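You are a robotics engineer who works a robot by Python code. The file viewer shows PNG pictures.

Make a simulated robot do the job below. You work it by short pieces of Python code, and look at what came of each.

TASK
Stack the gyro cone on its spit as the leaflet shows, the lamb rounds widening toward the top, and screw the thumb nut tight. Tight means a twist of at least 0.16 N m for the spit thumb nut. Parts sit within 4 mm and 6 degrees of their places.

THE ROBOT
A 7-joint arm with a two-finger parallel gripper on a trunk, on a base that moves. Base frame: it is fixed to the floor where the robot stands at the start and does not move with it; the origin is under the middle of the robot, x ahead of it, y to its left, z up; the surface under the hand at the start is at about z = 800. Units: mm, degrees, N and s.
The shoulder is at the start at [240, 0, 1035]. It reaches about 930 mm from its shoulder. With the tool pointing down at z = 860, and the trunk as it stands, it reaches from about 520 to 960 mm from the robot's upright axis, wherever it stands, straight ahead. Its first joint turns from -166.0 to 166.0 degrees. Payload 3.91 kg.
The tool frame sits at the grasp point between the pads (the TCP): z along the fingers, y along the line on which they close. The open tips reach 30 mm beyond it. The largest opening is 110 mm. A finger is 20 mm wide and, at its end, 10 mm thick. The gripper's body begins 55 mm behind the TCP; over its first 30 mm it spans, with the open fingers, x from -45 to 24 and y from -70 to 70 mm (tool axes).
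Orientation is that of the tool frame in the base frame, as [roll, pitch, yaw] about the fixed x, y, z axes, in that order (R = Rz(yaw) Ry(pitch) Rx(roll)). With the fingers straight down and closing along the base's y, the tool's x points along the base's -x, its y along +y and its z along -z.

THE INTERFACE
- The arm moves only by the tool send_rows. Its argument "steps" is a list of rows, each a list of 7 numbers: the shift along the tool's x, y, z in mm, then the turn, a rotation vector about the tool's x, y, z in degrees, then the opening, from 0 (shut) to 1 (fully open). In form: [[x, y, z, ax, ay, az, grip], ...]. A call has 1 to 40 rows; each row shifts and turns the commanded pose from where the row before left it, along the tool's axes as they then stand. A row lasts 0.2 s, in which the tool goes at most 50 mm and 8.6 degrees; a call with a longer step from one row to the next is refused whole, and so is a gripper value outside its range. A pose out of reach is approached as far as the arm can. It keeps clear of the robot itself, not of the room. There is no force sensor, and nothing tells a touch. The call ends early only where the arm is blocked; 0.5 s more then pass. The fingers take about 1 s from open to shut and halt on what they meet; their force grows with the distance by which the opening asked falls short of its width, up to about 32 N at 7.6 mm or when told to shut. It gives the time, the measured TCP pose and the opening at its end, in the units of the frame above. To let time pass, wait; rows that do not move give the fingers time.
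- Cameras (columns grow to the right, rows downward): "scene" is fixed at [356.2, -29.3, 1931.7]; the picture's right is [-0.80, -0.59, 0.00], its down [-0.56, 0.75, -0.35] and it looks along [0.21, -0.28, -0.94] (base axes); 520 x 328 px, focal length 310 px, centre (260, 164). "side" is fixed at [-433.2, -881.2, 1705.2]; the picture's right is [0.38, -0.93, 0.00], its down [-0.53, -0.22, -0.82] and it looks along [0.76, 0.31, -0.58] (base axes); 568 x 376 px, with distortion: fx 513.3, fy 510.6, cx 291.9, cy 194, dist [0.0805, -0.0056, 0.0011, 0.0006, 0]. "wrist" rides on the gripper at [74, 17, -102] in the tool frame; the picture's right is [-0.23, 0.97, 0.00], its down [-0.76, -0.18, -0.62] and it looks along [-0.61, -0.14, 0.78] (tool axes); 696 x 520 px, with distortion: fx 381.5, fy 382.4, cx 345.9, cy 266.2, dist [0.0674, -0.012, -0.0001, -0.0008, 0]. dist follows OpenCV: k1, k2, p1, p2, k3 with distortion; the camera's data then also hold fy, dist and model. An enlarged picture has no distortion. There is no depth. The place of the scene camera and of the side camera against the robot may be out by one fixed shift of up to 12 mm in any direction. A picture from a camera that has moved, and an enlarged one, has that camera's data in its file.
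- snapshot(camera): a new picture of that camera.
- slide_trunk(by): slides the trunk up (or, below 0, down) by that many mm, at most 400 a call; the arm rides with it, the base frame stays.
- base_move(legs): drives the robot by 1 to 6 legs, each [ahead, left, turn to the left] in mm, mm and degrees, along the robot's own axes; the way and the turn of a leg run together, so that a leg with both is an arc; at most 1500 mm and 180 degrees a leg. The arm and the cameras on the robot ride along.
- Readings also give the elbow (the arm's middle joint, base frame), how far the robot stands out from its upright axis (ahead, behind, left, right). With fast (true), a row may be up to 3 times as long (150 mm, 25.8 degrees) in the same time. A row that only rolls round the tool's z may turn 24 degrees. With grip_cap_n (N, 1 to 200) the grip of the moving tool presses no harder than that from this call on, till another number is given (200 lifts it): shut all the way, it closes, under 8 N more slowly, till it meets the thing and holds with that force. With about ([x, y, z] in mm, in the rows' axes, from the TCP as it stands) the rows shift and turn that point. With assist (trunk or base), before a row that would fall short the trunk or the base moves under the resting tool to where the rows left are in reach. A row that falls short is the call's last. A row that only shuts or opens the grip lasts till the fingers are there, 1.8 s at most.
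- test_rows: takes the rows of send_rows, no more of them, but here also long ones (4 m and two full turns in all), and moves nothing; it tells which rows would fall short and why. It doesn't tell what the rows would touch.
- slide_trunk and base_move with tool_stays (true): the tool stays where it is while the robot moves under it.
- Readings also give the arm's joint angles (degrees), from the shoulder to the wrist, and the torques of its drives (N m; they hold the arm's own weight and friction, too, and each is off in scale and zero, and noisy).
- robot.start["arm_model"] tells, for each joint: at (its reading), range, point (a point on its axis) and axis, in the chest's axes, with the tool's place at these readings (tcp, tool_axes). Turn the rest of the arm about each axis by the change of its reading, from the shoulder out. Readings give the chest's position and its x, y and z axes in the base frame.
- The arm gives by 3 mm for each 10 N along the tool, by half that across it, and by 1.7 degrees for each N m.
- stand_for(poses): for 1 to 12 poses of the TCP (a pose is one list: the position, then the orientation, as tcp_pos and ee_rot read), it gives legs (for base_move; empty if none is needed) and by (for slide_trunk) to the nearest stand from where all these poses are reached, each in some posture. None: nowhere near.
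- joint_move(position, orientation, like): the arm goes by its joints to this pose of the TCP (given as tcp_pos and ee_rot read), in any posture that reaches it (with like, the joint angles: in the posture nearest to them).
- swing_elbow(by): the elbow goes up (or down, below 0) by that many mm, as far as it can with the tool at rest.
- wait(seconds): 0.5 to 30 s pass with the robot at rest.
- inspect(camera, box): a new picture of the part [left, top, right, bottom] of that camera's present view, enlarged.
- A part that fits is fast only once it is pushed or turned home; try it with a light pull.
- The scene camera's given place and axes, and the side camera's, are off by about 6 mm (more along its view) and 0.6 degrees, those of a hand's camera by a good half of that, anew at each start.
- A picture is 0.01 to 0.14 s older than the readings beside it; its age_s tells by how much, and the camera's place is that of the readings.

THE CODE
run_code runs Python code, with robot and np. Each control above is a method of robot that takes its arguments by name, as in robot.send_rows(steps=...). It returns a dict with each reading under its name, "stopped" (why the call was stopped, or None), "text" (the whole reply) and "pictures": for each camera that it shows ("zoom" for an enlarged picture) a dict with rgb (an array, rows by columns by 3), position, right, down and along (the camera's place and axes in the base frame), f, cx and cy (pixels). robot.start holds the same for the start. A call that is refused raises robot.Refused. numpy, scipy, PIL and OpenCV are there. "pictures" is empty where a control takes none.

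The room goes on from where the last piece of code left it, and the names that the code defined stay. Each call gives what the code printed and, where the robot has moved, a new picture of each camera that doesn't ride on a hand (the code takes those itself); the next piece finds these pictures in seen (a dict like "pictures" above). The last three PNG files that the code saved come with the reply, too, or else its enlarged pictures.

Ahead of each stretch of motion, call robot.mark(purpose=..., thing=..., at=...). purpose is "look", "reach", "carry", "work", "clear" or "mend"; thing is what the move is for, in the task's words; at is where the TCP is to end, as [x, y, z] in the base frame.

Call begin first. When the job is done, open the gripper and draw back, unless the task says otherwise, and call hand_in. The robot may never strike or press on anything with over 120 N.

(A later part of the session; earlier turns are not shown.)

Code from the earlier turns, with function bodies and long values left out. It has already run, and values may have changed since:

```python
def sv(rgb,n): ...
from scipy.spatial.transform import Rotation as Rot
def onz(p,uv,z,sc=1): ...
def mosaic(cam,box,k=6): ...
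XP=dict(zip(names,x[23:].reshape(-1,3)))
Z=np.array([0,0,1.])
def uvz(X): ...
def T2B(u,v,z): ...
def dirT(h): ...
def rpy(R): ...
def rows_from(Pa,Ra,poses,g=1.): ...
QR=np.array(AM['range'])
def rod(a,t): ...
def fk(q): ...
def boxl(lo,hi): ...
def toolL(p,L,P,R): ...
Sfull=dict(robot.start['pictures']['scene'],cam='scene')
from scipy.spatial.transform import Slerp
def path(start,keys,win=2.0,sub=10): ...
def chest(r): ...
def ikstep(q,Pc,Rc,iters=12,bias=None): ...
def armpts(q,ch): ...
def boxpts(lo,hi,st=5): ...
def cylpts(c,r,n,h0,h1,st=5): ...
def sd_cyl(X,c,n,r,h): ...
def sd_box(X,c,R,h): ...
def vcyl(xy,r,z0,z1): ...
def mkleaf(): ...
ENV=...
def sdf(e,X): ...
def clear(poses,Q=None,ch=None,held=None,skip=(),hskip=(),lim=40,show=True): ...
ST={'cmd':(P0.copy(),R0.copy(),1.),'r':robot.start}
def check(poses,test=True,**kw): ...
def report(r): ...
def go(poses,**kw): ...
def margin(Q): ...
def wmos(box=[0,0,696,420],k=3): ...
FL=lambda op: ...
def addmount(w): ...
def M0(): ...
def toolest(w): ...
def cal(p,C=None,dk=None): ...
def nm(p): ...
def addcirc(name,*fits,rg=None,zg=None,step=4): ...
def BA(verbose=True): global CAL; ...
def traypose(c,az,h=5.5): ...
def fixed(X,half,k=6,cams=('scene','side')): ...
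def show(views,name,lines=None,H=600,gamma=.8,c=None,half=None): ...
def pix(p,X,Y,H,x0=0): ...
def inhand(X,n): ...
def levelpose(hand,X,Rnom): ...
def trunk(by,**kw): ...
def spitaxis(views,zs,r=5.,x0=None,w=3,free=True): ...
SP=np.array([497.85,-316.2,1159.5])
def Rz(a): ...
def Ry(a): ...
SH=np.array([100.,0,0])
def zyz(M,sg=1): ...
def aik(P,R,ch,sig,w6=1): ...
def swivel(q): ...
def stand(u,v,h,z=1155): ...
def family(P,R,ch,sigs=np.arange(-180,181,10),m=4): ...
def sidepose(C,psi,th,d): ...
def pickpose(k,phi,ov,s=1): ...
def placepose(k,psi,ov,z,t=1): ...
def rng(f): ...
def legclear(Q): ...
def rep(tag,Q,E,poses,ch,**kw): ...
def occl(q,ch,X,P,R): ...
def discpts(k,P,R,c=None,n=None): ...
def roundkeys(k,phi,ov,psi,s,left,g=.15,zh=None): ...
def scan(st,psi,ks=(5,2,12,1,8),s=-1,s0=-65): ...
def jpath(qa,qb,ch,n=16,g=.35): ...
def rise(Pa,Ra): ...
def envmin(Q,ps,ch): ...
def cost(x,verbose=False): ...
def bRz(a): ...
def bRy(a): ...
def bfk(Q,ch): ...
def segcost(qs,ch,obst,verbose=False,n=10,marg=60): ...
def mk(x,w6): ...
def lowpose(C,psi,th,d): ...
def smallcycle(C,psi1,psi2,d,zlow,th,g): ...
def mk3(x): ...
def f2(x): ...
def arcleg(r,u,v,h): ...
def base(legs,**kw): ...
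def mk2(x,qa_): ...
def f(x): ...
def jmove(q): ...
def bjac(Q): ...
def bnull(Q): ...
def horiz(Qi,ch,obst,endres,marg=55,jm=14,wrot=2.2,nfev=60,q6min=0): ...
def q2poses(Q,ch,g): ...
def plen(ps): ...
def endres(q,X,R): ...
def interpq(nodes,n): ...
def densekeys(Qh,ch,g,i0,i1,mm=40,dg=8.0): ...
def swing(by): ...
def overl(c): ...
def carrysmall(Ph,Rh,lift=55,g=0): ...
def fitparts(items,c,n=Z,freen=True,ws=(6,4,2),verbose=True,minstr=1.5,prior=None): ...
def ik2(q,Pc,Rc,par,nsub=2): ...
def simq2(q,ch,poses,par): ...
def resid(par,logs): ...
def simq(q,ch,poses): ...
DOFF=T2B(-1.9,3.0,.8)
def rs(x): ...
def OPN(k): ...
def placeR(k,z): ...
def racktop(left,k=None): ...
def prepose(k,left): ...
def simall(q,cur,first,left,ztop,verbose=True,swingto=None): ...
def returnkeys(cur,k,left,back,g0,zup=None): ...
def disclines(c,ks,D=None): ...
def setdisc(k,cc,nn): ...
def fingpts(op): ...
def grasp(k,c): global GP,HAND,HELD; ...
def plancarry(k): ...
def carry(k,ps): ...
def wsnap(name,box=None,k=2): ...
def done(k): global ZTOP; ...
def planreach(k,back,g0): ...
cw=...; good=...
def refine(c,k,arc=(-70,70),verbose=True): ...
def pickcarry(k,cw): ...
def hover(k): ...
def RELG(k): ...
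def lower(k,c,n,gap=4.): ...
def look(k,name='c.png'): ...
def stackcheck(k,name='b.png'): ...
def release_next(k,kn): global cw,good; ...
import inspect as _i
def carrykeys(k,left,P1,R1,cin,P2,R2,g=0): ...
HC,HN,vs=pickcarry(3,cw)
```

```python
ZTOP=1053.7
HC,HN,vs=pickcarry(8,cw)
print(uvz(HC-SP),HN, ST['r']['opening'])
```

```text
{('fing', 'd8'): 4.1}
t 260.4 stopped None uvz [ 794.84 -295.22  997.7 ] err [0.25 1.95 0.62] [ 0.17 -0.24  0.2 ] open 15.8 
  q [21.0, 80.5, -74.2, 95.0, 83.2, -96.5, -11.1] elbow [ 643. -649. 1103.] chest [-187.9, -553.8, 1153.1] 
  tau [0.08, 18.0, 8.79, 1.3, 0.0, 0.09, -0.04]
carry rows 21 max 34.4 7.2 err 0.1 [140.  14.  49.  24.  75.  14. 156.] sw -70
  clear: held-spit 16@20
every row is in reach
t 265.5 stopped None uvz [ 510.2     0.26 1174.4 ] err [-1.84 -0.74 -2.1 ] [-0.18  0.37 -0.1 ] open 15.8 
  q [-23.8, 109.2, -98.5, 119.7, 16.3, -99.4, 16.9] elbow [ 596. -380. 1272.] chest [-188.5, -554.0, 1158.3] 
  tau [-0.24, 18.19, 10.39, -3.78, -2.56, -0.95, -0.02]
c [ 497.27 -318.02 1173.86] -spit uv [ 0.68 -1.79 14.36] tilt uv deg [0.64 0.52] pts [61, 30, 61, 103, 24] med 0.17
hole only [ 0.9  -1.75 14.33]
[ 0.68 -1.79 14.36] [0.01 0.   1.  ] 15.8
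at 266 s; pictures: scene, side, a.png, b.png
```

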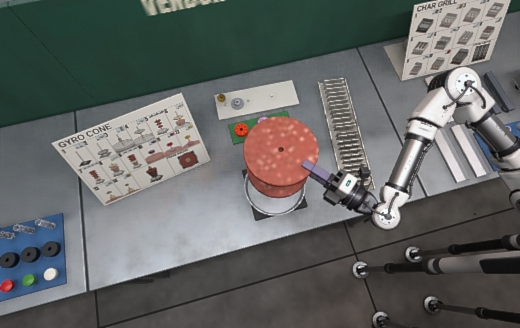

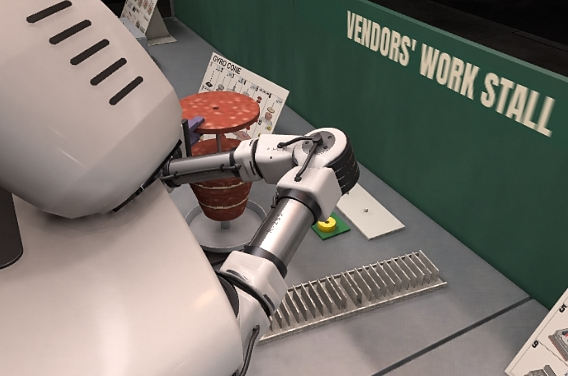

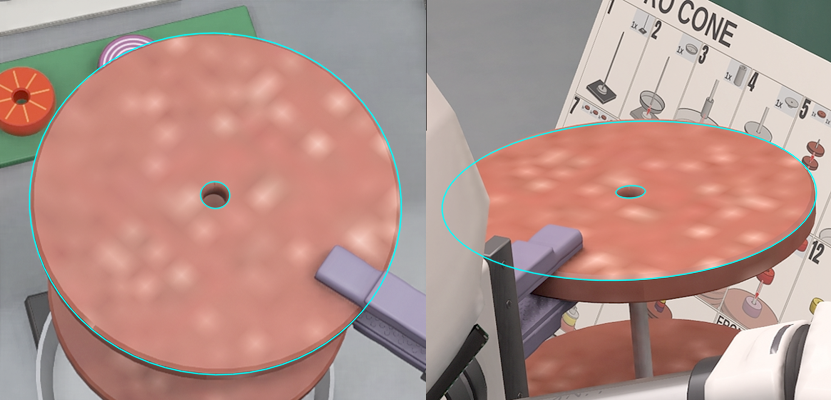

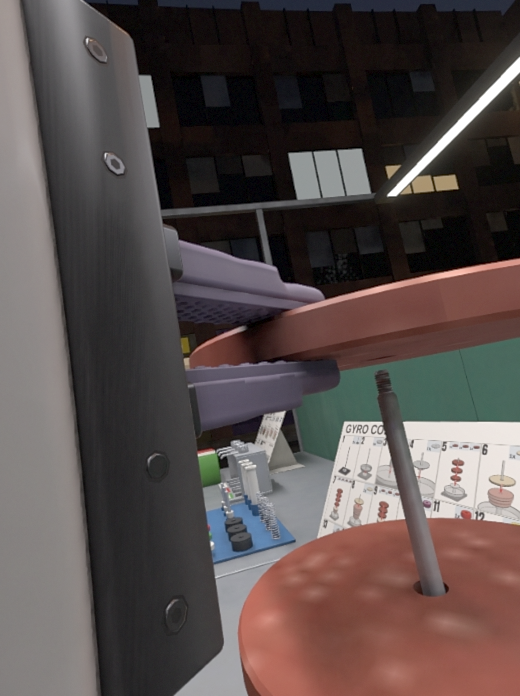

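```python
r,Xl=lower(8,HC,HN,gap=5.5); wsnap('a.png',[170,0,520,300])
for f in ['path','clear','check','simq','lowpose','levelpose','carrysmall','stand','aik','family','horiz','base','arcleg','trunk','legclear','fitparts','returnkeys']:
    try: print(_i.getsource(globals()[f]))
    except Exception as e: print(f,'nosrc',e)
print(ENV.keys(), XP)
```

```text
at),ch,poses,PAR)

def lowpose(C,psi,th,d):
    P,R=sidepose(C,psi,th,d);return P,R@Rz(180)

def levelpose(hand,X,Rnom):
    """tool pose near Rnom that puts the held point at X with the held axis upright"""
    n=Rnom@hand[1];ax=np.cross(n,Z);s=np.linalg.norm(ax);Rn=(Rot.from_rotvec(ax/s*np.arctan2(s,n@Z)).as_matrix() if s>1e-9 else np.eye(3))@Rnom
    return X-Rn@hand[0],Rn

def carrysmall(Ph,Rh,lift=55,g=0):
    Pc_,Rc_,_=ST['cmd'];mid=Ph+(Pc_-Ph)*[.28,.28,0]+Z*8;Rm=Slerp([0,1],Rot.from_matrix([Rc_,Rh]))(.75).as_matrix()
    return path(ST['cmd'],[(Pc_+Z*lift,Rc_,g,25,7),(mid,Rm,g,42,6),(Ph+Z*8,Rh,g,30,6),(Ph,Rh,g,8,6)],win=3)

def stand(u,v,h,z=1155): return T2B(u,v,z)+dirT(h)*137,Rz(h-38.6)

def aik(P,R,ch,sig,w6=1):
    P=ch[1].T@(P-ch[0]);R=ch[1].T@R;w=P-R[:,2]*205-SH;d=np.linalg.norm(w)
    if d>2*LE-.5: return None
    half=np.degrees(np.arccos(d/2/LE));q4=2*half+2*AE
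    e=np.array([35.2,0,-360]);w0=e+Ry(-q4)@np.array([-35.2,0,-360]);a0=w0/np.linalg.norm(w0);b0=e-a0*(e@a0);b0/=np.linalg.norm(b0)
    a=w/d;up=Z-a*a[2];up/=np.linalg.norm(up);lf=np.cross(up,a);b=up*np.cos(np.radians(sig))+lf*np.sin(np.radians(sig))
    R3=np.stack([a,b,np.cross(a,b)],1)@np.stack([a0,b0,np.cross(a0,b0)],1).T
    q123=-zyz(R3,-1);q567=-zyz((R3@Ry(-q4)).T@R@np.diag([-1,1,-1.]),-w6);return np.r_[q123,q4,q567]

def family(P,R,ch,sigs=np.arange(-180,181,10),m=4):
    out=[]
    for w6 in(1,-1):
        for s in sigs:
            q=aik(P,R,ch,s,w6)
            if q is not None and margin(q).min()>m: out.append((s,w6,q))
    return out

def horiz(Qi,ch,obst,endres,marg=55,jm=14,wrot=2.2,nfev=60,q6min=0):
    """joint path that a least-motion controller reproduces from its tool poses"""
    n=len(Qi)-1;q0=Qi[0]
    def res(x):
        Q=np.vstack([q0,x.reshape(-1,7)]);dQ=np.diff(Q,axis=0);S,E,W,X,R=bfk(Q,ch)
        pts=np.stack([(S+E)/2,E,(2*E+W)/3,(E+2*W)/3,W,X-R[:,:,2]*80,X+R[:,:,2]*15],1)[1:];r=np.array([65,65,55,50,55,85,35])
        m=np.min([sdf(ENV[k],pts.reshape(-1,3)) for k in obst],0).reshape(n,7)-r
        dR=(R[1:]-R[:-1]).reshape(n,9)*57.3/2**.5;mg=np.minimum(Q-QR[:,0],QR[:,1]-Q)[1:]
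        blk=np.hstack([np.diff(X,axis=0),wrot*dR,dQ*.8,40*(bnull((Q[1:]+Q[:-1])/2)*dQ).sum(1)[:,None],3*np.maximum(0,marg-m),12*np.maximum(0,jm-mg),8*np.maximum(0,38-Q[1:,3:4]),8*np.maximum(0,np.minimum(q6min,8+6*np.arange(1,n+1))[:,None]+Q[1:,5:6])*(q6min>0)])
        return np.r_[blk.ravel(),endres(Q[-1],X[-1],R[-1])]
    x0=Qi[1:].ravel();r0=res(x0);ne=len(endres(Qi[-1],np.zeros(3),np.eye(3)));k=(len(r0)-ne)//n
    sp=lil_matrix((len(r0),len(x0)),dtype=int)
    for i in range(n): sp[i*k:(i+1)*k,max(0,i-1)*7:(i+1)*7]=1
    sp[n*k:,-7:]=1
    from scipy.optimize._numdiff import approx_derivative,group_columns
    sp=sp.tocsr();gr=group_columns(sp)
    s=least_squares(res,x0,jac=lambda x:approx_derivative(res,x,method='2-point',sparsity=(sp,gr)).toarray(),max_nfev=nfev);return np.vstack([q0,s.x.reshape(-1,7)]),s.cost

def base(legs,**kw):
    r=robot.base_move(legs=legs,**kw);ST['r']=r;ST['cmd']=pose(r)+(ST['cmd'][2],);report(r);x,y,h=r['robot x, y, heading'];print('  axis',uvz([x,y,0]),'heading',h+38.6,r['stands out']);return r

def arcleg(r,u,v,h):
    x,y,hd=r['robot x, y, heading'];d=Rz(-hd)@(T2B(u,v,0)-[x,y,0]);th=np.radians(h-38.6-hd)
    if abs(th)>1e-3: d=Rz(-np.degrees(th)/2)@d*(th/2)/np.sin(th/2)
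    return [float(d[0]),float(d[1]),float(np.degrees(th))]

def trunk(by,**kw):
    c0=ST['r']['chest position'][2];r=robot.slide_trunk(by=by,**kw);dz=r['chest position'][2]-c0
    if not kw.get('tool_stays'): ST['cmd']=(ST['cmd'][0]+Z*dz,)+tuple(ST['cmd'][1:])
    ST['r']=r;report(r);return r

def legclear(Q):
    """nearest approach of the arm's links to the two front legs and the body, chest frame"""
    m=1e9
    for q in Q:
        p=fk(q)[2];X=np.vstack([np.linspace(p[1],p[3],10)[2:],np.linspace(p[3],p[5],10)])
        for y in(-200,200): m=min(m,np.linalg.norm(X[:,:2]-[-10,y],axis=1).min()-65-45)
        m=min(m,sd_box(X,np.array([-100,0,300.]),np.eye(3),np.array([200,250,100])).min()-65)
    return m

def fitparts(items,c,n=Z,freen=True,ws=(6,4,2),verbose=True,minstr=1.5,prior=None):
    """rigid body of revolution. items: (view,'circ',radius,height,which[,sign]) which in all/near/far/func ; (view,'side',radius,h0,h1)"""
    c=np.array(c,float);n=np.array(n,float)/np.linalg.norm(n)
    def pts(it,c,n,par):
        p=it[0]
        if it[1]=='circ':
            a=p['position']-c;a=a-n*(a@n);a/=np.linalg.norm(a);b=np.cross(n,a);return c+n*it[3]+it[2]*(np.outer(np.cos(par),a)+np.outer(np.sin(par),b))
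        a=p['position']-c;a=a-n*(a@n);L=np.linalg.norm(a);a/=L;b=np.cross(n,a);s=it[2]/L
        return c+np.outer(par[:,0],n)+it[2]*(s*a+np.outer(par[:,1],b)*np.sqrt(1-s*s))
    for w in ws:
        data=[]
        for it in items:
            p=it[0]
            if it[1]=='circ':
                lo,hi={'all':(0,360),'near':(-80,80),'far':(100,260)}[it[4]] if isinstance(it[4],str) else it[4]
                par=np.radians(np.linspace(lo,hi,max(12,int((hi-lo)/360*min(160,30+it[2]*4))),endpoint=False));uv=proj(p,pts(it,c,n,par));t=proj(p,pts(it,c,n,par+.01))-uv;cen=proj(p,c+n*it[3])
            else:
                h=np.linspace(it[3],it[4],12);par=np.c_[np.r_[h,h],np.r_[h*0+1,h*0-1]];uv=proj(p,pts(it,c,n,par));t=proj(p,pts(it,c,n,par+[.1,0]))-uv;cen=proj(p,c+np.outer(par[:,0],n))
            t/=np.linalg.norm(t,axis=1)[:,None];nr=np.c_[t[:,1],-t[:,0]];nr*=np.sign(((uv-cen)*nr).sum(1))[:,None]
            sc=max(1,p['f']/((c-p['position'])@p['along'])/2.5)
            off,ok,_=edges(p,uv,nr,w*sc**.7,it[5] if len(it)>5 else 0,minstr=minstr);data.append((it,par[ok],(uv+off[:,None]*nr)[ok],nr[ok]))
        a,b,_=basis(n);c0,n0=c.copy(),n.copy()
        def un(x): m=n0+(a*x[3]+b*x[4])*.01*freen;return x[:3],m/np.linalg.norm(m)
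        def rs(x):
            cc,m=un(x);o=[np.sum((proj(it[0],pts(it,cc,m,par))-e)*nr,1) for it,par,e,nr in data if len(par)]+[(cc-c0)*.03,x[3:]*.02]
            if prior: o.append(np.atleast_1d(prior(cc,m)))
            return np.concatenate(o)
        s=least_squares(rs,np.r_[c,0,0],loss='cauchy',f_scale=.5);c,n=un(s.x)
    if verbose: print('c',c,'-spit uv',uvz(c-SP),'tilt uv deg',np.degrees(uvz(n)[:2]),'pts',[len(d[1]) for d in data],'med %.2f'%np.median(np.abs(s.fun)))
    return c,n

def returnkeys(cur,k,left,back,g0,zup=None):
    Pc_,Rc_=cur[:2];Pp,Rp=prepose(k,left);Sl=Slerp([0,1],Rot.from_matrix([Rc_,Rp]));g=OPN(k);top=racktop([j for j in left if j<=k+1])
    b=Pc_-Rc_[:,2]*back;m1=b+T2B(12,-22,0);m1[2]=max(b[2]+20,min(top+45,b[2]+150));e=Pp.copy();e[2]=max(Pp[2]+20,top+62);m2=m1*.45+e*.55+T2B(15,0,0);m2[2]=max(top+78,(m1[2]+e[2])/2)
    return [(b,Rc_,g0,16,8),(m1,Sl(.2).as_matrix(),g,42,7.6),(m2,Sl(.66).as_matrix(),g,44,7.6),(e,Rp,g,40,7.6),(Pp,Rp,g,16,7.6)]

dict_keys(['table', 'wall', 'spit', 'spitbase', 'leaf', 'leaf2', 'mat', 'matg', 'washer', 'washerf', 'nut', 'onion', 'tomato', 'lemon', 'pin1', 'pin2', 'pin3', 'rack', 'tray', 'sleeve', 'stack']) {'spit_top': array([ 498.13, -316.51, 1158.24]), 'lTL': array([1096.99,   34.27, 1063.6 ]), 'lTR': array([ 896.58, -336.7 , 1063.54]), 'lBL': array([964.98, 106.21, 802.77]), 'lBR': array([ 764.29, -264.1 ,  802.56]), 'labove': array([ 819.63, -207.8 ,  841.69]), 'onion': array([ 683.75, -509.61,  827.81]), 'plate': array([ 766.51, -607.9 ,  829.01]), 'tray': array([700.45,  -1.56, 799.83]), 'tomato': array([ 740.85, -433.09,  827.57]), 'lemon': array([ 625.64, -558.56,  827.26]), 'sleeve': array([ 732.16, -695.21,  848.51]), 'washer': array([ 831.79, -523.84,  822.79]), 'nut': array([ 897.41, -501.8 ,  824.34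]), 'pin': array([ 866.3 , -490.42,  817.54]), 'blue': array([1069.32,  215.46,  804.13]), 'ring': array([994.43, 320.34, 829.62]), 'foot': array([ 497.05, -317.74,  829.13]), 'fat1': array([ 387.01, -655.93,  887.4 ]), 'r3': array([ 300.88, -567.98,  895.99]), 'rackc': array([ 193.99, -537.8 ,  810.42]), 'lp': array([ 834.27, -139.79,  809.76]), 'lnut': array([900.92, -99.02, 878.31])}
at 268 s; pictures: scene, side, a.png
```

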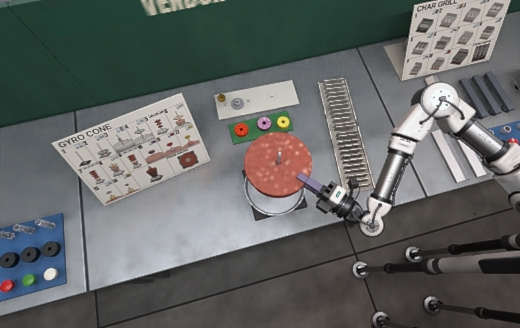

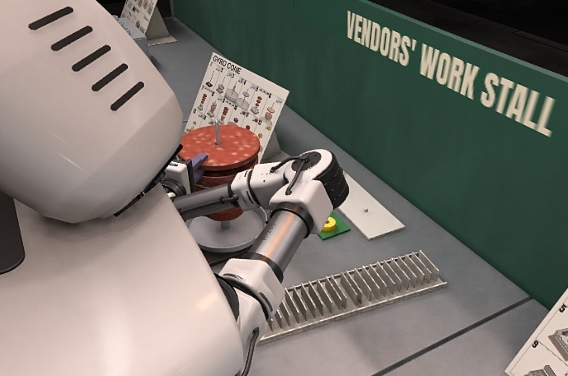

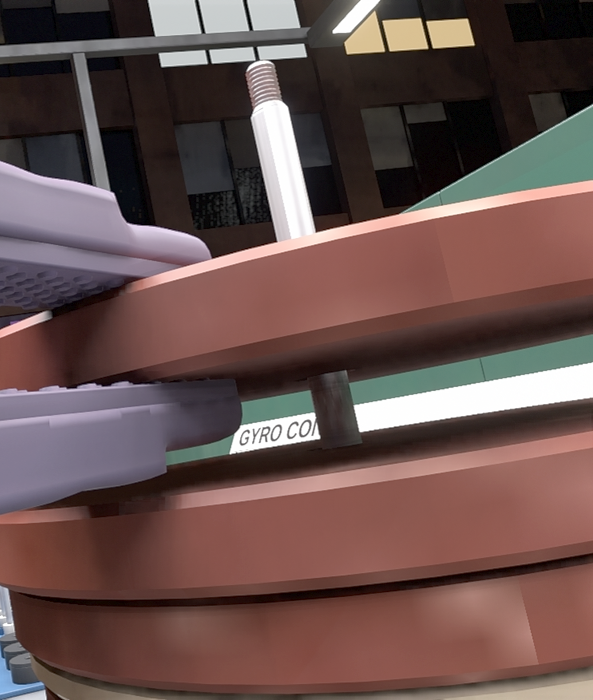

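```python
report(ST['r'])
print(QR)
```

```text
t 267.6 stopped None uvz [ 510.75    3.26 1080.8 ] err [-0.61  0.47 -1.66] [ 0.13 -0.15  0.1 ] open 15.8 
  q [-27.9, 102.6, -109.8, 118.1, 7.3, -102.0, 23.6] elbow [ 596. -354. 1221.] chest [-188.4, -552.7, 1154.4] 
  tau [-0.07, 19.11, 10.19, -2.69, -2.46, -1.18, -0.08]
[[-164.  164.]
 [ -66.  124.]
 [-147.  147.]
 [   2.  147.]
 [-164.  164.]
 [-115.  115.]
 [-172.  172.]]
at 268 s; pictures: none, as the robot has not moved
```

```python
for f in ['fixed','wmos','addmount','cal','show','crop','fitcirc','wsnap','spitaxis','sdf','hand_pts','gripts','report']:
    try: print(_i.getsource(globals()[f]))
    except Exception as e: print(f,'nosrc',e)
for k,v in ENV.items(): print(k,v[0],[np.round(uvz(x),1) if isinstance(x,np.ndarray) and x.shape==(3,) and i==0 else (np.round(x,1) if np.ndim(x)<2 else '-') for i,x in enumerate(v[1:])])
```

```text
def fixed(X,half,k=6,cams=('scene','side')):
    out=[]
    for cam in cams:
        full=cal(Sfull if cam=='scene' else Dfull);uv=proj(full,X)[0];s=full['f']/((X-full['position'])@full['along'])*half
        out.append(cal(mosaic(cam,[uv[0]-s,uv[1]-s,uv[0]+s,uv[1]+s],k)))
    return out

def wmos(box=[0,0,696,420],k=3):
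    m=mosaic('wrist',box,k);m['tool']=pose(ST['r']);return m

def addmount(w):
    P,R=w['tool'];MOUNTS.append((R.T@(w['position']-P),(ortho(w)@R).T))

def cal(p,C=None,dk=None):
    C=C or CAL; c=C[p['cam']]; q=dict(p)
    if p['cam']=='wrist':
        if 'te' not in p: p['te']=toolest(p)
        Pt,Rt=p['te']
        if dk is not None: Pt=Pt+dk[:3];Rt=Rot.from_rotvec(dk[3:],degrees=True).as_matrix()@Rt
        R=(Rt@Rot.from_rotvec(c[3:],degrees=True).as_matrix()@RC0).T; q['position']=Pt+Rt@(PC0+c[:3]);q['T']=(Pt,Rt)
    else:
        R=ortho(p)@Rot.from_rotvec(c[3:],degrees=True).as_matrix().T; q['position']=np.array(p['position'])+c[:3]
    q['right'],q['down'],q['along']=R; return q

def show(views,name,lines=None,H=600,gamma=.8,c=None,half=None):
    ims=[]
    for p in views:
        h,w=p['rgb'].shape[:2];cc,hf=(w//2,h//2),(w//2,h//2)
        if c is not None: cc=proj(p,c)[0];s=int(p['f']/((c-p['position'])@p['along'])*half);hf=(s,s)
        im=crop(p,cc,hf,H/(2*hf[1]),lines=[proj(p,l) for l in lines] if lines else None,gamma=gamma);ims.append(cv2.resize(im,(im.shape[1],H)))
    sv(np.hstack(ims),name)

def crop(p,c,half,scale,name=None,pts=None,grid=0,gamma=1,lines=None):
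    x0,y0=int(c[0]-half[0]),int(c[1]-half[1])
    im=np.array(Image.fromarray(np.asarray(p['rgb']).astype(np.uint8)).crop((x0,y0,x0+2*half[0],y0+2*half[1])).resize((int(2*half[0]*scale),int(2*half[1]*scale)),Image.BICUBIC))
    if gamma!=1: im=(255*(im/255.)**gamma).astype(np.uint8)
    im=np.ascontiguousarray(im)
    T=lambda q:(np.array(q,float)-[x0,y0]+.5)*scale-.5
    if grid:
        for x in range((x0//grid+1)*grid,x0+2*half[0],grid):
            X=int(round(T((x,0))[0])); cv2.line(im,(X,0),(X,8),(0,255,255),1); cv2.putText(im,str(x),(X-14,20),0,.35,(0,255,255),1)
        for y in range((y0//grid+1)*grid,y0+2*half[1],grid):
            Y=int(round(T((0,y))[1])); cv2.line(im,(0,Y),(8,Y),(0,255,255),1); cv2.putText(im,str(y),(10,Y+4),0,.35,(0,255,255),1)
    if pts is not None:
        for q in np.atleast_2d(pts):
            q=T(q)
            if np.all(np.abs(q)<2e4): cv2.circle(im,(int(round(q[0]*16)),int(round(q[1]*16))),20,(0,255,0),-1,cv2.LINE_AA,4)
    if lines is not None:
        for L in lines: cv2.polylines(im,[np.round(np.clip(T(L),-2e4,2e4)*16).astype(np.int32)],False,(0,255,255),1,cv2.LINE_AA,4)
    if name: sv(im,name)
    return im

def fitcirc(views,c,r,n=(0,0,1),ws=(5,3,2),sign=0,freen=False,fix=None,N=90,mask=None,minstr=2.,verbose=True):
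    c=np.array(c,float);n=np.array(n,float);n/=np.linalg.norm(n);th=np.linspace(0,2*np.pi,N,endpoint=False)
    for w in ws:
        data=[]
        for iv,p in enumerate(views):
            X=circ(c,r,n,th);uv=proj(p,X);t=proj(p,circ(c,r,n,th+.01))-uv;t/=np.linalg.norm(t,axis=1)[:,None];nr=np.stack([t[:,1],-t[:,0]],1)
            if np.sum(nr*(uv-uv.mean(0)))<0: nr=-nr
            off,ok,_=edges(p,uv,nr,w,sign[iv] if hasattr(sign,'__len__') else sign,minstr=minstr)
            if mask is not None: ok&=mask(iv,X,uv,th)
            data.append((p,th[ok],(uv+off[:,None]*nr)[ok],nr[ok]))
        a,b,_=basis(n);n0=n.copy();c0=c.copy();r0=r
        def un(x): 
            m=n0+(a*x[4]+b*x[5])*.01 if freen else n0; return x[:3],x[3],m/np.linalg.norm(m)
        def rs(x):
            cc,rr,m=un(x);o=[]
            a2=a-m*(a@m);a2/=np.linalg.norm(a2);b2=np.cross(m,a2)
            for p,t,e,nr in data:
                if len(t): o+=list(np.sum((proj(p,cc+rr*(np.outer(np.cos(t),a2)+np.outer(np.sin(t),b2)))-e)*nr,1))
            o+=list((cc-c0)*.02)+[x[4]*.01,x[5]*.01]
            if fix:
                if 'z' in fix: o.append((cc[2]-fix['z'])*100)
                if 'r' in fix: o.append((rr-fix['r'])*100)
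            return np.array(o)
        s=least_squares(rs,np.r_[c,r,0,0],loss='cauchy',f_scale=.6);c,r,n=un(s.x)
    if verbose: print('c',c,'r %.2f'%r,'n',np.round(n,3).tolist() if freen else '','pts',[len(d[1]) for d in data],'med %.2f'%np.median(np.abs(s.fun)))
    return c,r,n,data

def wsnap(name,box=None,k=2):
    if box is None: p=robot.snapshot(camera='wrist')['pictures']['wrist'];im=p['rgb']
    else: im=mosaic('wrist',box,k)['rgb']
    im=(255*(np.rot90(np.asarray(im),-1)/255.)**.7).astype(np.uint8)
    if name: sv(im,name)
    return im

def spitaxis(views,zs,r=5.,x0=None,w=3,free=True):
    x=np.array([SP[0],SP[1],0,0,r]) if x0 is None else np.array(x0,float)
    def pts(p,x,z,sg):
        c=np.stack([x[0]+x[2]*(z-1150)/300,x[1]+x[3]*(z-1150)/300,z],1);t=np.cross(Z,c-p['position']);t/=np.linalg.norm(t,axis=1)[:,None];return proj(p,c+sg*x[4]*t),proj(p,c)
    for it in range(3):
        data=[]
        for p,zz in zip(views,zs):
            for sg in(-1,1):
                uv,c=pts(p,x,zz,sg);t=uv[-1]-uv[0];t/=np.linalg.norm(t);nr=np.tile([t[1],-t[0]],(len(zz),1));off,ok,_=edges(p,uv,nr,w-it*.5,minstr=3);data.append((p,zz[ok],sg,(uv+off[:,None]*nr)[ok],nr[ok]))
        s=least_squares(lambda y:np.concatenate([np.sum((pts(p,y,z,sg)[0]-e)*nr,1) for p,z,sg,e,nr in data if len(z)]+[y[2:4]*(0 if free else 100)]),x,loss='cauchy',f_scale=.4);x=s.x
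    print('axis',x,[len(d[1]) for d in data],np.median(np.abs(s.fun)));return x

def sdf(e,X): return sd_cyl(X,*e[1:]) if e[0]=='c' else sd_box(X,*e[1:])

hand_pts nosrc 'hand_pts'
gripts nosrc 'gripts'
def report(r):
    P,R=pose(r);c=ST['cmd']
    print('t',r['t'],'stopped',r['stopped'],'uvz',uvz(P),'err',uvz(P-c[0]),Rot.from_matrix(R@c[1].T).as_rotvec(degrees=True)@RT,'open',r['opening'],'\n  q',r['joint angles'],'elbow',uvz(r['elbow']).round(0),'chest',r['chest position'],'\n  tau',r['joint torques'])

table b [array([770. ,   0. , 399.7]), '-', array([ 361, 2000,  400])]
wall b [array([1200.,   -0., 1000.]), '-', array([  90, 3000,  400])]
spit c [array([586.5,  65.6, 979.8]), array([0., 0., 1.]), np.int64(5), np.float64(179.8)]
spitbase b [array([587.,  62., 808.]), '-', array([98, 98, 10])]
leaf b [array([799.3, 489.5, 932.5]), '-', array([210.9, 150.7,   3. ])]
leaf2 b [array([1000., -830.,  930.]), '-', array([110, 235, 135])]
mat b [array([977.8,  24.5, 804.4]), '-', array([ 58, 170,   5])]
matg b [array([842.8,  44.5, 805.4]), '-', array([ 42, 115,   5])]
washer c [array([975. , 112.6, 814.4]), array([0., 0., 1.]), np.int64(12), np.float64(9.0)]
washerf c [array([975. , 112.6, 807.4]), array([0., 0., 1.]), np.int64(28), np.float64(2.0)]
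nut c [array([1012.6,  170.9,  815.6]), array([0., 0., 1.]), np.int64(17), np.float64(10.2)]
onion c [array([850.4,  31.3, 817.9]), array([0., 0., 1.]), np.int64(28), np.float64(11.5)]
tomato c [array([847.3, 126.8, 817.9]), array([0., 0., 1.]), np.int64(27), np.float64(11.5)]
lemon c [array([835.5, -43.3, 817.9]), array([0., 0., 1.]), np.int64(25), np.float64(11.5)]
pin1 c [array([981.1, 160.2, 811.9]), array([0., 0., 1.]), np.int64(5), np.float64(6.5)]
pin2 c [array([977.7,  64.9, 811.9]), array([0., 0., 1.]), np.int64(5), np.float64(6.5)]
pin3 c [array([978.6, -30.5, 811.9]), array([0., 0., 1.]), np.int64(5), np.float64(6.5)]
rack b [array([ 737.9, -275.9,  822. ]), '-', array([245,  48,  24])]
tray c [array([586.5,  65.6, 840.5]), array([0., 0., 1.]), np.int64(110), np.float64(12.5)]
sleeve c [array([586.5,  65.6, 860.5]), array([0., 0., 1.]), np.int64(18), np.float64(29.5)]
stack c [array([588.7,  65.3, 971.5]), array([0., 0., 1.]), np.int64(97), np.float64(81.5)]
at 268 s; pictures: none, as the robot has not moved
```

```python
r=ST['r'];print(r['text'][:1500]);print(SH,robot.start.get('chest position'),robot.start.get('stands out'));print(robot.start['text'][:2500])
print(uvz(armpts(r['joint angles'],chest(r))[1]))
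sc=cal(Sfull)
for px in [(360,270),(413,254),(382,320),(432,307)]:
    print(uvz(onz(sc,px,30)))
m=mosaic('scene',[300,190,520,328],4);sv((255*(m['rgb']/255.)**.6).astype(np.uint8),'a.png')
```

```text
t: 267.6
tcp_pos: [401.2, -316.1, 1080.8]
ee_rot: [-89.8, 0.0, -88.5]
opening: 15.8
joint angles: [-27.9, 102.6, -109.8, 118.1, 7.3, -102.0, 23.6]
joint torques: [-0.07, 19.11, 10.19, -2.69, -2.46, -1.18, -0.08]
elbow: [244.6, -648.7, 1221.3]
joints allow a turn about the tool's z of: [220.0, -220.0]
trunk travel left (down, up): [-670.0, 12.0]
robot x, y, heading: [-296.4, -465.3, -38.8]
stands out: [615.0, 340.0, 581.0, 340.0]
chest position: [-188.4, -552.7, 1154.4]
chest axes: [[0.7789, -0.6272, -0.0003], [0.6272, 0.7789, -0.0003], [0.0004, 0.0, 1.0]]
[100.   0.   0.] [139.9, 0.1, 1034.0] [574.0, 340.0, 340.0, 340.0]
t: 0.0
tcp_pos: [528.9, -59.6, 1134.1]
ee_rot: [-180.0, 0.0, 180.0]
opening: 110.1
joint angles: [-52.7, 107.5, 46.4, 119.5, 49.8, 115.1, 96.8]
joint torques: [-0.03, 12.24, -6.06, -4.64, -0.01, -0.07, -0.07]
elbow: [463.1, 248.4, 1166.5]
trunk travel left (down, up): [-550.0, 132.0]
robot x, y, heading: [3.0, -0.6, 0.1]
stands out: [574.0, 340.0, 340.0, 340.0]
chest position: [139.9, 0.1, 1034.0]
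chest axes: [[1.0, 0.0, 0.0], [0.0, 1.0, 0.0], [0.0, 0.0, 1.0]]
[ 297.58 -549.91 1154.37]
[ 187.24 -375.45   30.  ]
[ 188.71 -710.89   30.  ]
[ -88.88 -395.83   30.  ]
[-101.63 -691.36   30.  ]
at 268 s; pictures: a.png
```

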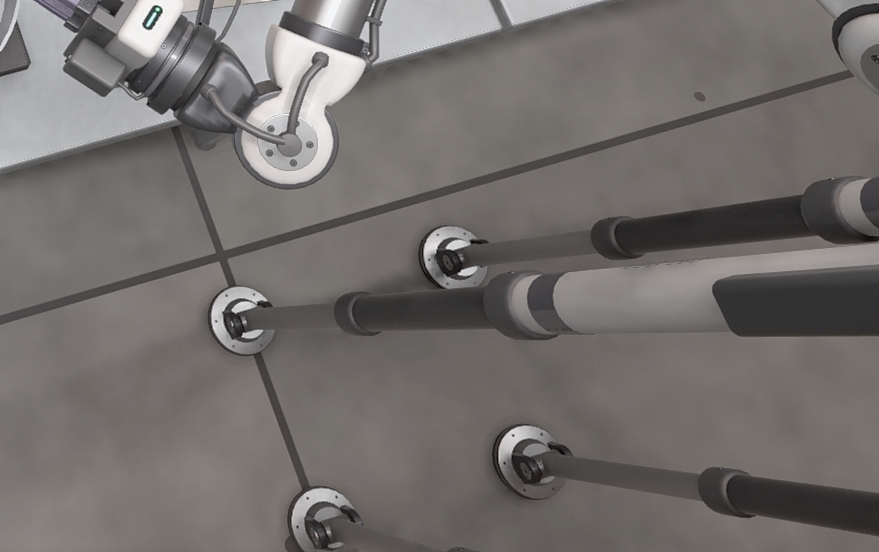

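```python
SOFF=T2B(0.1,2.1,-0.5)
SPR=SP+SOFF
for k_ in ('stack','sleeve'): ENV.pop(k_,None)
ENV['stack']=vcyl(SPR,102,1036,1070.5);ENV['stack2']=vcyl(SPR,91,980,1036);ENV['stack3']=vcyl(SPR,74,860,980)
TOP=vcyl(SPR,30,1070,1147)
OB=[ENV['stack'],ENV['stack2'],ENV['stack3'],ENV['spit'],TOP,ENV['leaf'],ENV['wall']]
RF=np.interp(np.arange(20),[0,5,7,15,17,19],[65,55,45,45,55,55]);RU=np.interp(np.arange(14),[0,3,5,9,11,13],[65,60,50,50,60,65])
def armclear(q,ch):
    a=armpts(q,ch);X=np.vstack([np.linspace(a[1],a[3],14),np.linspace(a[3],a[5],20)]);r=np.r_[RU,RF]
    return min((sdf(e,X)-r).min() for e in OB)
CP={n:XP[n]+DOFF-Z*9 for n in('onion','tomato','lemon','washer','nut')}
for v in(-350,-300,-250,-200,-150,-100,-50):
  ch=stand(60,v,0,1160);print('v',v)
  for n in('onion','tomato','washer','nut'):
    s=''
    for th in(15,20,25,30,35,40,45):
        best=(-99,)
        for psi in range(0,71,10):
            P,R=sidepose(CP[n],psi,th,20)
            for sg in(-60,-75,-90):
                q=aik(P,R,ch,sg,-1)
                if q is None or margin(q)[:6].min()<8 or q[3]<35: continue
                c=armclear(q,ch)
                if c>best[0]: best=(c,psi,sg,q[3])
        s+=' | %d: '%th+('-' if len(best)==1 else '%d p%d s%d q%d'%best)
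    print('  ',n,s)
```

```text
v -350
   onion  | 15: 99 p70 s-90 q67 | 20: 102 p70 s-90 q71 | 25: 105 p70 s-90 q75 | 30: 109 p70 s-90 q78 | 35: 115 p70 s-90 q81 | 40: 122 p70 s-90 q83 | 45: 130 p70 s-90 q84
   tomato  | 15: 50 p70 s-90 q46 | 20: 60 p70 s-90 q53 | 25: 62 p70 s-90 q59 | 30: 63 p70 s-90 q63 | 35: 66 p70 s-90 q67 | 40: 71 p70 s-90 q70 | 45: 78 p70 s-90 q72
   washer  | 15: - | 20: - | 25: - | 30: - | 35: - | 40: 106 p50 s-90 q37 | 45: 126 p60 s-90 q36
   nut  | 15: - | 20: - | 25: - | 30: - | 35: - | 40: - | 45: -
v -300
   onion  | 15: 98 p70 s-75 q75 | 20: 102 p70 s-75 q78 | 25: 105 p70 s-90 q81 | 30: 109 p70 s-90 q84 | 35: 115 p70 s-90 q86 | 40: 122 p70 s-90 q88 | 45: 130 p70 s-90 q89
   tomato  | 15: 57 p70 s-90 q59 | 20: 64 p70 s-90 q64 | 25: 63 p70 s-75 q69 | 30: 63 p70 s-90 q72 | 35: 66 p70 s-90 q75 | 40: 71 p70 s-90 q78 | 45: 78 p70 s-90 q80
   washer  | 15: - | 20: - | 25: - | 30: 88 p50 s-90 q37 | 35: 108 p60 s-90 q39 | 40: 125 p60 s-90 q44 | 45: 134 p60 s-90 q49
   nut  | 15: - | 20: - | 25: - | 30: - | 35: - | 40: - | 45: -
v -250
   onion  | 15: 98 p70 s-75 q81 | 20: 101 p70 s-75 q84 | 25: 105 p70 s-90 q86 | 30: 109 p70 s-90 q88 | 35: 115 p70 s-90 q90 | 40: 122 p70 s-90 q92 | 45: 130 p70 s-90 q92
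   tomato  | 15: 60 p70 s-90 q69 | 20: 64 p70 s-75 q73 | 25: 63 p70 s-75 q76 | 30: 63 p70 s-90 q79 | 35: 66 p70 s-90 q82 | 40: 70 p70 s-90 q84 | 45: 77 p70 s-90 q85
   washer  | 15: - | 20: 54 p40 s-75 q35 | 25: 80 p50 s-90 q42 | 30: 99 p50 s-90 q49 | 35: 116 p60 s-90 q50 | 40: 127 p60 s-90 q54 | 45: 135 p60 s-90 q57
   nut  | 15: - | 20: - | 25: - | 30: - | 35: - | 40: 26 p30 s-90 q35 | 45: 59 p50 s-90 q35
v -200
   onion  | 15: 96 p70 s-75 q85 | 20: 100 p70 s-75 q88 | 25: 104 p70 s-75 q90 | 30: 109 p70 s-90 q92 | 35: 115 p70 s-90 q93 | 40: 122 p70 s-90 q94 | 45: 130 p70 s-90 q95
   tomato  | 15: 59 p70 s-75 q76 | 20: 63 p70 s-75 q80 | 25: 62 p70 s-75 q83 | 30: 62 p70 s-90 q85 | 35: 64 p70 s-90 q87 | 40: 69 p70 s-90 q89 | 45: 75 p70 s-90 q90
   washer  | 15: 46 p40 s-60 q38 | 20: 69 p50 s-75 q45 | 25: 85 p60 s-75 q48 | 30: 101 p60 s-90 q53 | 35: 114 p60 s-90 q57 | 40: 125 p60 s-90 q60 | 45: 132 p70 s-90 q55
   nut  | 15: - | 20: - | 25: - | 30: - | 35: 36 p40 s-90 q41 | 40: 55 p50 s-90 q42 | 45: 69 p50 s-90 q47
v -150
   onion  | 15: 94 p70 s-75 q89 | 20: 97 p70 s-75 q91 | 25: 102 p70 s-75 q93 | 30: 107 p70 s-75 q94 | 35: 113 p70 s-90 q95 | 40: 121 p70 s-90 q96 | 45: 129 p70 s-90 q96
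   tomato  | 15: 56 p70 s-75 q82 | 20: 60 p70 s-75 q85 | 25: 61 p70 s-75 q87 | 30: 61 p70 s-75 q89 | 35: 63 p70 s-90 q91 | 40: 67 p70 s-90 q92 | 45: 73 p70 s-90 q93
   washer  | 15: 56 p50 s-60 q46 | 20: 71 p50 s-60 q53 | 25: 84 p60 s-75 q55 | 30: 95 p60 s-90 q59 | 35: 107 p60 s-90 q62 | 40: 117 p60 s-90 q65 | 45: 124 p60 s-90 q67
   nut  | 15: - | 20: - | 25: 9 p40 s-60 q35 | 30: 30 p40 s-60 q44 | 35: 44 p50 s-75 q46 | 40: 58 p50 s-90 q51 | 45: 68 p50 s-90 q55
v -100
   onion  | 15: 92 p70 s-75 q91 | 20: 95 p70 s-75 q93 | 25: 99 p70 s-75 q94 | 30: 104 p70 s-75 q95 | 35: 110 p70 s-90 q96 | 40: 117 p70 s-90 q96 | 45: 126 p70 s-90 q96
   tomato  | 15: 52 p70 s-60 q86 | 20: 55 p70 s-75 q89 | 25: 59 p70 s-75 q91 | 30: 59 p70 s-75 q93 | 35: 60 p70 s-90 q94 | 40: 64 p70 s-90 q95 | 45: 71 p70 s-90 q96
   washer  | 15: 57 p50 s-60 q53 | 20: 68 p50 s-60 q59 | 25: 77 p60 s-60 q59 | 30: 86 p60 s-75 q63 | 35: 95 p60 s-90 q65 | 40: 104 p60 s-90 q68 | 45: 111 p60 s-90 q69
   nut  | 15: - | 20: 5 p30 s-60 q39 | 25: 22 p40 s-60 q45 | 30: 34 p40 s-60 q52 | 35: 44 p50 s-60 q53 | 40: 52 p50 s-90 q57 | 45: 61 p50 s-90 q60
v -50
   onion  | 15: 88 p70 s-75 q92 | 20: 92 p70 s-75 q93 | 25: 95 p70 s-75 q94 | 30: 100 p70 s-75 q95 | 35: 106 p70 s-75 q95 | 40: 114 p70 s-90 q96 | 45: 122 p70 s-90 q95
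   tomato  | 15: 47 p70 s-60 q90 | 20: 48 p70 s-60 q92 | 25: 51 p70 s-75 q93 | 30: 55 p70 s-75 q95 | 35: 57 p70 s-75 q96 | 40: 61 p70 s-90 q96 | 45: 68 p70 s-90 q97
   washer  | 15: 52 p40 s-60 q60 | 20: 61 p50 s-60 q62 | 25: 68 p60 s-60 q62 | 30: 74 p60 s-60 q65 | 35: 80 p60 s-75 q67 | 40: 86 p60 s-75 q69 | 45: 93 p60 s-75 q70
   nut  | 15: 0 p20 s-60 q39 | 20: 15 p30 s-60 q47 | 25: 25 p40 s-60 q52 | 30: 33 p40 s-60 q58 | 35: 38 p50 s-60 q58 | 40: 43 p50 s-60 q61 | 45: 48 p50 s-75 q63
at 268 s; pictures: none, as the robot has not moved
```

```python
ZT=1069.7
PZ={'onion':ZT+17.5,'tomato':ZT+37.5,'lemon':ZT+57.5,'washer':1144.,'nut':1165.}
GC={n:XP[n]+DOFF-Z*(2.5 if n!='nut' else 4) for n in('onion','tomato','lemon','washer','nut')}
def SL(R1,R2,t): return Slerp([0,1],Rot.from_matrix([R1,R2]))(t).as_matrix()
def upkeys(Pg,Rg,Ph,Rh,g):
    a=Pg+Z*45;b=Pg+(Ph-Pg)*[.22,.22,0];b[2]=1120;c=Ph+(Pg-Ph)*[.25,.25,0]+Z*22
    return [(a,Rg,g,22,7),(b,SL(Rg,Rh,.55),g,44,7),(c,SL(Rg,Rh,.9),g,42,7),(Ph+Z*10,Rh,g,28,7),(Ph,Rh,g,8,7)]
def backkeys(Pr,Rr,g0,Pp,Rp,g,zc=1215):
    a=Pr-Rr[:,2]*30;b=Pr-Rr[:,2]*max(45,(zc-25-Pr[2])/-Rr[2,2]);c=b+(Pp-b)*[.42,.42,0];c[2]=zc;d=b+(Pp-b)*[.85,.85,0];d[2]=1110
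    return [(a,Rr,g0,16,7),(b,Rr,g0,36,7),(c,SL(Rr,Rp,.3),g,42,7),(d,SL(Rr,Rp,.6),g,44,7),(Pp+Z*30,Rp,g,44,7),(Pp,Rp,g,20,7)]
def seqsim(v,z,h,TH,PK,PP,q0,verbose=True):
    ch=stand(60,v,h,z);q=None;out=[]
    for i,n in enumerate(['onion','tomato','lemon','washer','nut']):
        Pg,Rg=lowpose(GC[n],PK[n],TH[n],20);Pp=Pg-Rg[:,2]*55
        if q is None: q=aik(Pp,Rg,ch,q0,-1);ps=[]
        else: ps=path((Pr,Rr,.6),backkeys(Pr,Rr,.6,Pp,Rg,.6),win=2.5)
        ps+=path((Pp,Rg,.6),[(Pg,Rg,.6,14,7)],win=1.5);ig=len(ps)-1
        Ph,Rh=lowpose(np.r_[SPR[:2],1159.5+9+17.5],PP[n],TH[n],20);Pr,Rr=lowpose(np.r_[SPR[:2],PZ[n]],PP[n],TH[n],20)
        ps+=path((Pg,Rg,0),upkeys(Pg,Rg,Ph,Rh,0),win=2.5);ih=len(ps)-1;ps+=path((Ph,Rh,0),[(Pr,Rr,0,14,7)],win=1.5)
        Q,E=simq(q,ch,ps);q=Q[-1];cl=[armclear(x,ch) for x in Q]
        print('  ',n,'rows',len(ps),'err %.1f'%E.max(),'marg',margin(Q).round(0),'clr %.0f@%d (g %d h %d)'%(min(cl),np.argmin(cl),ig,ih),'sw',int(swivel(Q[ig])),int(swivel(Q[ih])),'q4g %.0f'%Q[ig][3],'occl',occl(Q[ih],ch,SP+Z*15,Ph,Rh),'leg %.0f'%legclear(Q[::3]))
    return q,ch
N5=['onion','tomato','lemon','washer','nut']
for v,z in[(-200,1160),(-200,1100),(-150,1160),(-150,1100)]:
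    print(v,z);seqsim(v,z,0,dict(zip(N5,[30,30,30,30,35])),dict(zip(N5,[55,55,55,50,42])),dict(zip(N5,[70,70,70,70,90])),-85)
```

```text
-200 1160
   onion rows 33 err 0.1 marg [123.  14.  43.   9.  51.  40. 138.] clr 76@9 (g 5 h 23) sw -85 -83 q4g 98 occl [17, 8] leg 113
   tomato rows 51 err 0.1 marg [117.  14.  43.   9.  52.  39. 138.] clr 31@18 (g 24 h 42) sw -84 -84 q4g 90 occl [17, 8] leg 115
   lemon rows 48 err 0.1 marg [113.  16.  48.  10.  52.  36. 139.] clr 112@27 (g 23 h 41) sw -96 -85 q4g 104 occl [17, 8] leg 109
   washer rows 52 err 0.1 marg [121.  15.  52.  12.  53.  38. 140.] clr 101@25 (g 25 h 46) sw -91 -85 q4g 59 occl [17, 8] leg 117
   nut rows 51 err 0.1 marg [122.  16.  50.  13.  47.  40. 141.] clr 39@25 (g 25 h 47) sw -90 -94 q4g 41 occl [26, 13] leg 118
-200 1100
   onion rows 33 err 0.1 marg [125.  13.  47.  13.  49.  31. 140.] clr 76@9 (g 5 h 23) sw -85 -89 q4g 101 occl [17, 8] leg 113
   tomato rows 51 err 0.1 marg [122.  14.  51.  14.  49.  30. 140.] clr 31@18 (g 24 h 42) sw -90 -90 q4g 93 occl [17, 8] leg 115
   lemon rows 48 err 0.1 marg [113.  16.  58.  16.  49.  26. 140.] clr 112@27 (g 23 h 41) sw -104 -92 q4g 107 occl [17, 8] leg 110
   washer rows 52 err 0.1 marg [127.  16.  60.  18.  51.  28. 140.] clr 108@25 (g 25 h 46) sw -97 -93 q4g 63 occl [17, 8] leg 118
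   nut rows 51 err 0.1 marg [128.  17.  58.  20.  46.  29. 141.] clr 53@25 (g 25 h 47) sw -95 -102 q4g 47 occl [26, 13] leg 120
-150 1160
   onion rows 33 err 0.1 marg [112.  14.  42.   5.  46.  41. 146.] clr 76@9 (g 5 h 23) sw -85 -83 q4g 100 occl [17, 2] leg 107
   tomato rows 51 err 0.1 marg [106.  14.  40.   5.  46.  41. 146.] clr 30@18 (g 24 h 42) sw -81 -84 q4g 95 occl [17, 4] leg 100
   lemon rows 48 err 0.1 marg [106.  16.  47.   6.  47.  37. 147.] clr 112@27 (g 23 h 41) sw -95 -85 q4g 105 occl [17, 4] leg 99
   washer rows 52 err 0.1 marg [111.  15.  50.   8.  47.  40. 147.] clr 96@25 (g 25 h 46) sw -89 -85 q4g 64 occl [17, 4] leg 105
   nut rows 51 err 0.1 marg [111.  15.  47.  10.  42.  41. 148.] clr 45@25 (g 25 h 47) sw -87 -94 q4g 51 occl [26, 13] leg 107
-150 1100
   onion rows 33 err 0.1 marg [115.  14.  47.  10.  43.  32. 147.] clr 76@9 (g 5 h 23) sw -85 -89 q4g 103 occl [17, -1] leg 107
   tomato rows 51 err 0.1 marg [111.  14.  49.  10.  43.  31. 147.] clr 30@18 (g 24 h 42) sw -87 -91 q4g 98 occl [17, 0] leg 105
   lemon rows 48 err 0.1 marg [107.  17.  57.  12.  44.  27. 146.] clr 112@27 (g 23 h 41) sw -103 -93 q4g 108 occl [17, 1] leg 101
   washer rows 52 err 0.1 marg [116.  16.  57.  14.  45.  29. 146.] clr 102@25 (g 25 h 46) sw -95 -93 q4g 68 occl [17, 1] leg 112
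   nut rows 51 err 0.1 marg [117.  16.  56.  16.  40.  30. 147.] clr 55@25 (g 25 h 47) sw -92 -102 q4g 56 occl [26, 13] leg 114
at 268 s; pictures: none, as the robot has not moved
```

```python
def conepath(C,th0,th1,p0,p1,d,g,step=8.):
    n=int(np.ceil(np.hypot(p1-p0,th1-th0)/step));return [lowpose(C,p0+(p1-p0)*i/n,th0+(th1-th0)*i/n,d)+(g,) for i in range(1,n+1)]
for v,z,thn in[(-200,1154,35),(-180,1154,35),(-180,1120,32),(-200,1120,35)]:
  for p0,p1 in[(110,-40),(140,-50)]:
    print(v,z,thn,p0,p1)
    import io,contextlib
    with contextlib.redirect_stdout(io.StringIO()) as f_:
        q,ch=seqsim(v,z,0,dict(zip(N5,[30,30,30,30,thn])),dict(zip(N5,[60,60,60,50,42])),dict(zip(N5,[80,80,80,80,p0])),-85)
    print('\n'.join(f_.getvalue().split('\n')[i] for i in ((0,1,4) if p0==110 else (4,))))
    C=np.r_[SPR[:2],1165.]
    ps=conepath(C,thn,thn,p0,p1,20,0);Q,E=simq(q,ch,ps);print('     stroke1',len(ps),'err %.1f'%E.max(),margin(Q).round(0),'sw',[int(swivel(x)) for x in Q[::5]],'clr %.0f'%min(armclear(x,ch) for x in Q),Q[0].round(0),Q[-1].round(0))
    ps=conepath(C,thn,0,p1,p1+40,20,.4)+conepath(C,0,0,p1+40,200,20,.4,20);Q,E=simq(Q[-1],ch,ps);print('     unwind',len(ps),'err %.1f'%E.max(),margin(Q).round(0),'sw',int(swivel(Q[-1])),Q[-1].round(0))
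    ps=conepath(C,0,0,200,-100,20,.4,20);Q,E=simq(Q[-1],ch,ps);print('     stroke2',len(ps),'err %.1f'%E.max(),margin(Q).round(0),'sw',int(swivel(Q[-1])),Q[-1].round(0))
```

```text
-200 1154 35 110 -40
   onion rows 33 err 0.1 marg [122.  14.  43.  11.  46.  41. 153.] clr 87@9 (g 5 h 23) sw -85 -84 q4g 97 occl [19, 3] leg 114
   tomato rows 51 err 0.1 marg [116.  14.  42.  11.  47.  40. 154.] clr 42@18 (g 24 h 42) sw -82 -85 q4g 90 occl [19, 3] leg 114
   nut rows 51 err 0.1 marg [121.  15.  47.  16.  38.  35. 146.] clr 41@25 (g 25 h 47) sw -86 -97 q4g 42 occl [33, 17] leg 117
     stroke1 19 err 15.0 [118.   1.  69.  10.  42.   1.  24.] sw [-94, -79, -79, -68] clr 152 [ 40. 100. -62. 125. 122. -72. -11.] [   7.  123.  -78.  117.  107. -114.  148.]
     unwind 17 err 0.1 [144.   2.  73.  29.  45.   2.  29.] sw -83 [  20.  111.  -66.  113.  119. -102. -100.]
     stroke2 15 err 137.4 [135.   6.  73.  34.  37.  13.   2.] sw -75 [ 29. 118. -74. 107. 127. -92. 170.]
-200 1154 35 140 -50
   nut rows 53 err 0.1 marg [121.  15.  47.  16.  30.  20. 122.] clr 41@25 (g 25 h 49) sw -86 -103 q4g 42 occl [42, 40] leg 117
     stroke1 24 err 26.2 [118.   1.  66.  10.  34.   0.  16.] sw [-102, -88, -79, -78, -66] clr 146 [ 31.  94. -62. 113. 130. -87. -41.] [   6.  123.  -81.  113.  110. -115.  156.]
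     unwind 18 err 0.1 [144.   1.  70.  31.  45.   1.  21.] sw -83 [  20.  111.  -66.  113.  119. -102. -100.]
     stroke2 15 err 137.4 [135.   6.  73.  34.  37.  13.   2.] sw -75 [ 29. 118. -74. 107. 127. -92. 170.]
-180 1154 35 110 -40
   onion rows 33 err 0.1 marg [118.  14.  43.  10.  44.  41. 156.] clr 87@9 (g 5 h 23) sw -85 -84 q4g 98 occl [19, 3] leg 111
   tomato rows 51 err 0.1 marg [112.  14.  41.  10.  45.  41. 156.] clr 42@18 (g 24 h 42) sw -81 -85 q4g 92 occl [19, 3] leg 108
   nut rows 51 err 0.1 marg [117.  14.  46.  14.  36.  35. 145.] clr 44@25 (g 25 h 47) sw -84 -97 q4g 46 occl [33, 17] leg 114
     stroke1 19 err 15.3 [114.   1.  71.   8.  40.   1.  24.] sw [-94, -78, -79, -69] clr 152 [ 44. 100. -61. 126. 124. -73. -13.] [  11.  123.  -76.  120.  107. -114.  148.]
     unwind 17 err 0.1 [140.   3.  75.  26.  44.   2.  30.] sw -84 [  24.  111.  -65.  115.  120. -102. -101.]
     stroke2 15 err 111.8 [130.   1.  75.  32.  35.  13.   0.] sw -73 [ 34. 119. -72. 111. 129. -91. 172.]
-180 1154 35 140 -50
   nut rows 53 err 0.1 marg [117.  14.  46.  14.  29.  20. 121.] clr 44@25 (g 25 h 49) sw -84 -102 q4g 46 occl [42, 40] leg 114
     stroke1 24 err 26.7 [113.   1.  69.   8.  32.   0.  16.] sw [-101, -88, -78, -78, -66] clr 146 [ 34.  95. -62. 114. 132. -88. -42.] [  10.  123.  -78.  117.  111. -115.  156.]
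     unwind 18 err 0.1 [140.   1.  72.  28.  44.   1.  21.] sw -84 [  24.  111.  -65.  115.  120. -102. -101.]
     stroke2 15 err 111.8 [130.   1.  75.  32.  35.  13.   0.] sw -73 [ 34. 119. -72. 111. 129. -91. 172.]
-180 1120 32 110 -40
   onion rows 33 err 0.1 marg [119.  14.  46.  12.  42.  36. 156.] clr 87@9 (g 5 h 23) sw -85 -87 q4g 99 occl [19, 3] leg 111
   tomato rows 51 err 0.1 marg [114.  14.  46.  12.  43.  35. 156.] clr 42@18 (g 24 h 42) sw -84 -89 q4g 93 occl [19, 3] leg 111
   nut rows 51 err 0.1 marg [120.  15.  50.  18.  35.  28. 146.] clr 42@25 (g 25 h 47) sw -87 -99 q4g 45 occl [29, 21] leg 117
     stroke1 19 err 33.2 [118.   1.  77.  14.  39.   1.  27.] sw [-96, -82, -81, -69] clr 144 [ 40. 101. -56. 121. 125. -80. -11.] [  14.  123.  -70.  117.  110. -114.  145.]
     unwind 17 err 0.1 [141.   1.  79.  30.  41.   1.  33.] sw -83 [  23.  114.  -62.  111.  123. -105. -102.]
     stroke2 15 err 113.2 [131.   1.  78.  36.  34.  10.   0.] sw -75 [ 33. 120. -69. 107. 130. -96. 172.]
-180 1120 32 140 -50
   nut rows 53 err 0.1 marg [120.  15.  50.  18.  29.  15. 123.] clr 42@25 (g 25 h 49) sw -87 -104 q4g 45 occl [37, 40] leg 117
     stroke1 24 err 44.6 [117.   1.  74.  14.  32.   1.  19.] sw [-103, -89, -81, -79, -67] clr 138 [ 31.  97. -58. 111. 132. -93. -39.] [  13.  123.  -73.  115.  113. -114.  153.]
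     unwind 18 err 15.0 [141.   1.  77.  32.  41.   1.  24.] sw -83 [  23.  114.  -62.  111.  123. -105. -102.]
     stroke2 15 err 113.2 [131.   1.  78.  36.  34.  10.   0.] sw -75 [ 33. 120. -69. 107. 130. -96. 172.]
-200 1120 35 110 -40
   onion rows 33 err 0.1 marg [123.  14.  46.  14.  45.  36. 154.] clr 87@9 (g 5 h 23) sw -85 -87 q4g 98 occl [19, 3] leg 113
   tomato rows 51 err 0.1 marg [119.  14.  47.  14.  45.  35. 154.] clr 42@18 (g 24 h 42) sw -86 -88 q4g 91 occl [19, 3] leg 115
   nut rows 51 err 0.1 marg [124.  15.  51.  19.  37.  30. 147.] clr 50@25 (g 25 h 47) sw -89 -101 q4g 46 occl [33, 17] leg 118
     stroke1 19 err 56.0 [120.   1.  74.  14.  41.   2.  26.] sw [-98, -81, -81, -68] clr 134 [ 37.  99. -57. 121. 123. -78.  -9.] [  10.  122.  -73.  116.  107. -113.  146.]
     unwind 17 err 23.5 [145.   2.  77.  31.  42.   2.  32.] sw -83 [  19.  114.  -63.  109.  122. -105. -101.]
     stroke2 15 err 136.1 [136.   5.  77.  38.  36.  10.   1.] sw -77 [ 28. 118. -70. 104. 128. -97. 171.]
-200 1120 35 140 -50
   nut rows 53 err 0.1 marg [124.  15.  51.  19.  30.  16. 123.] clr 50@25 (g 25 h 49) sw -89 -107 q4g 46 occl [42, 40] leg 118
     stroke1 24 err 67.3 [120.   1.  71.  14.  33.   1.  18.] sw [-105, -91, -81, -78, -67] clr 128 [ 28.  95. -58. 110. 131. -91. -38.] [   9.  122.  -76.  113.  110. -114.  154.]
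     unwind 18 err 35.1 [145.   1.  74.  34.  42.   1.  23.] sw -83 [  19.  114.  -63.  109.  122. -105. -101.]
     stroke2 15 err 136.1 [136.   5.  77.  38.  36.  10.   1.] sw -77 [ 28. 118. -70. 104. 128. -97. 171.]
at 268 s; pictures: none, as the robot has not moved
```

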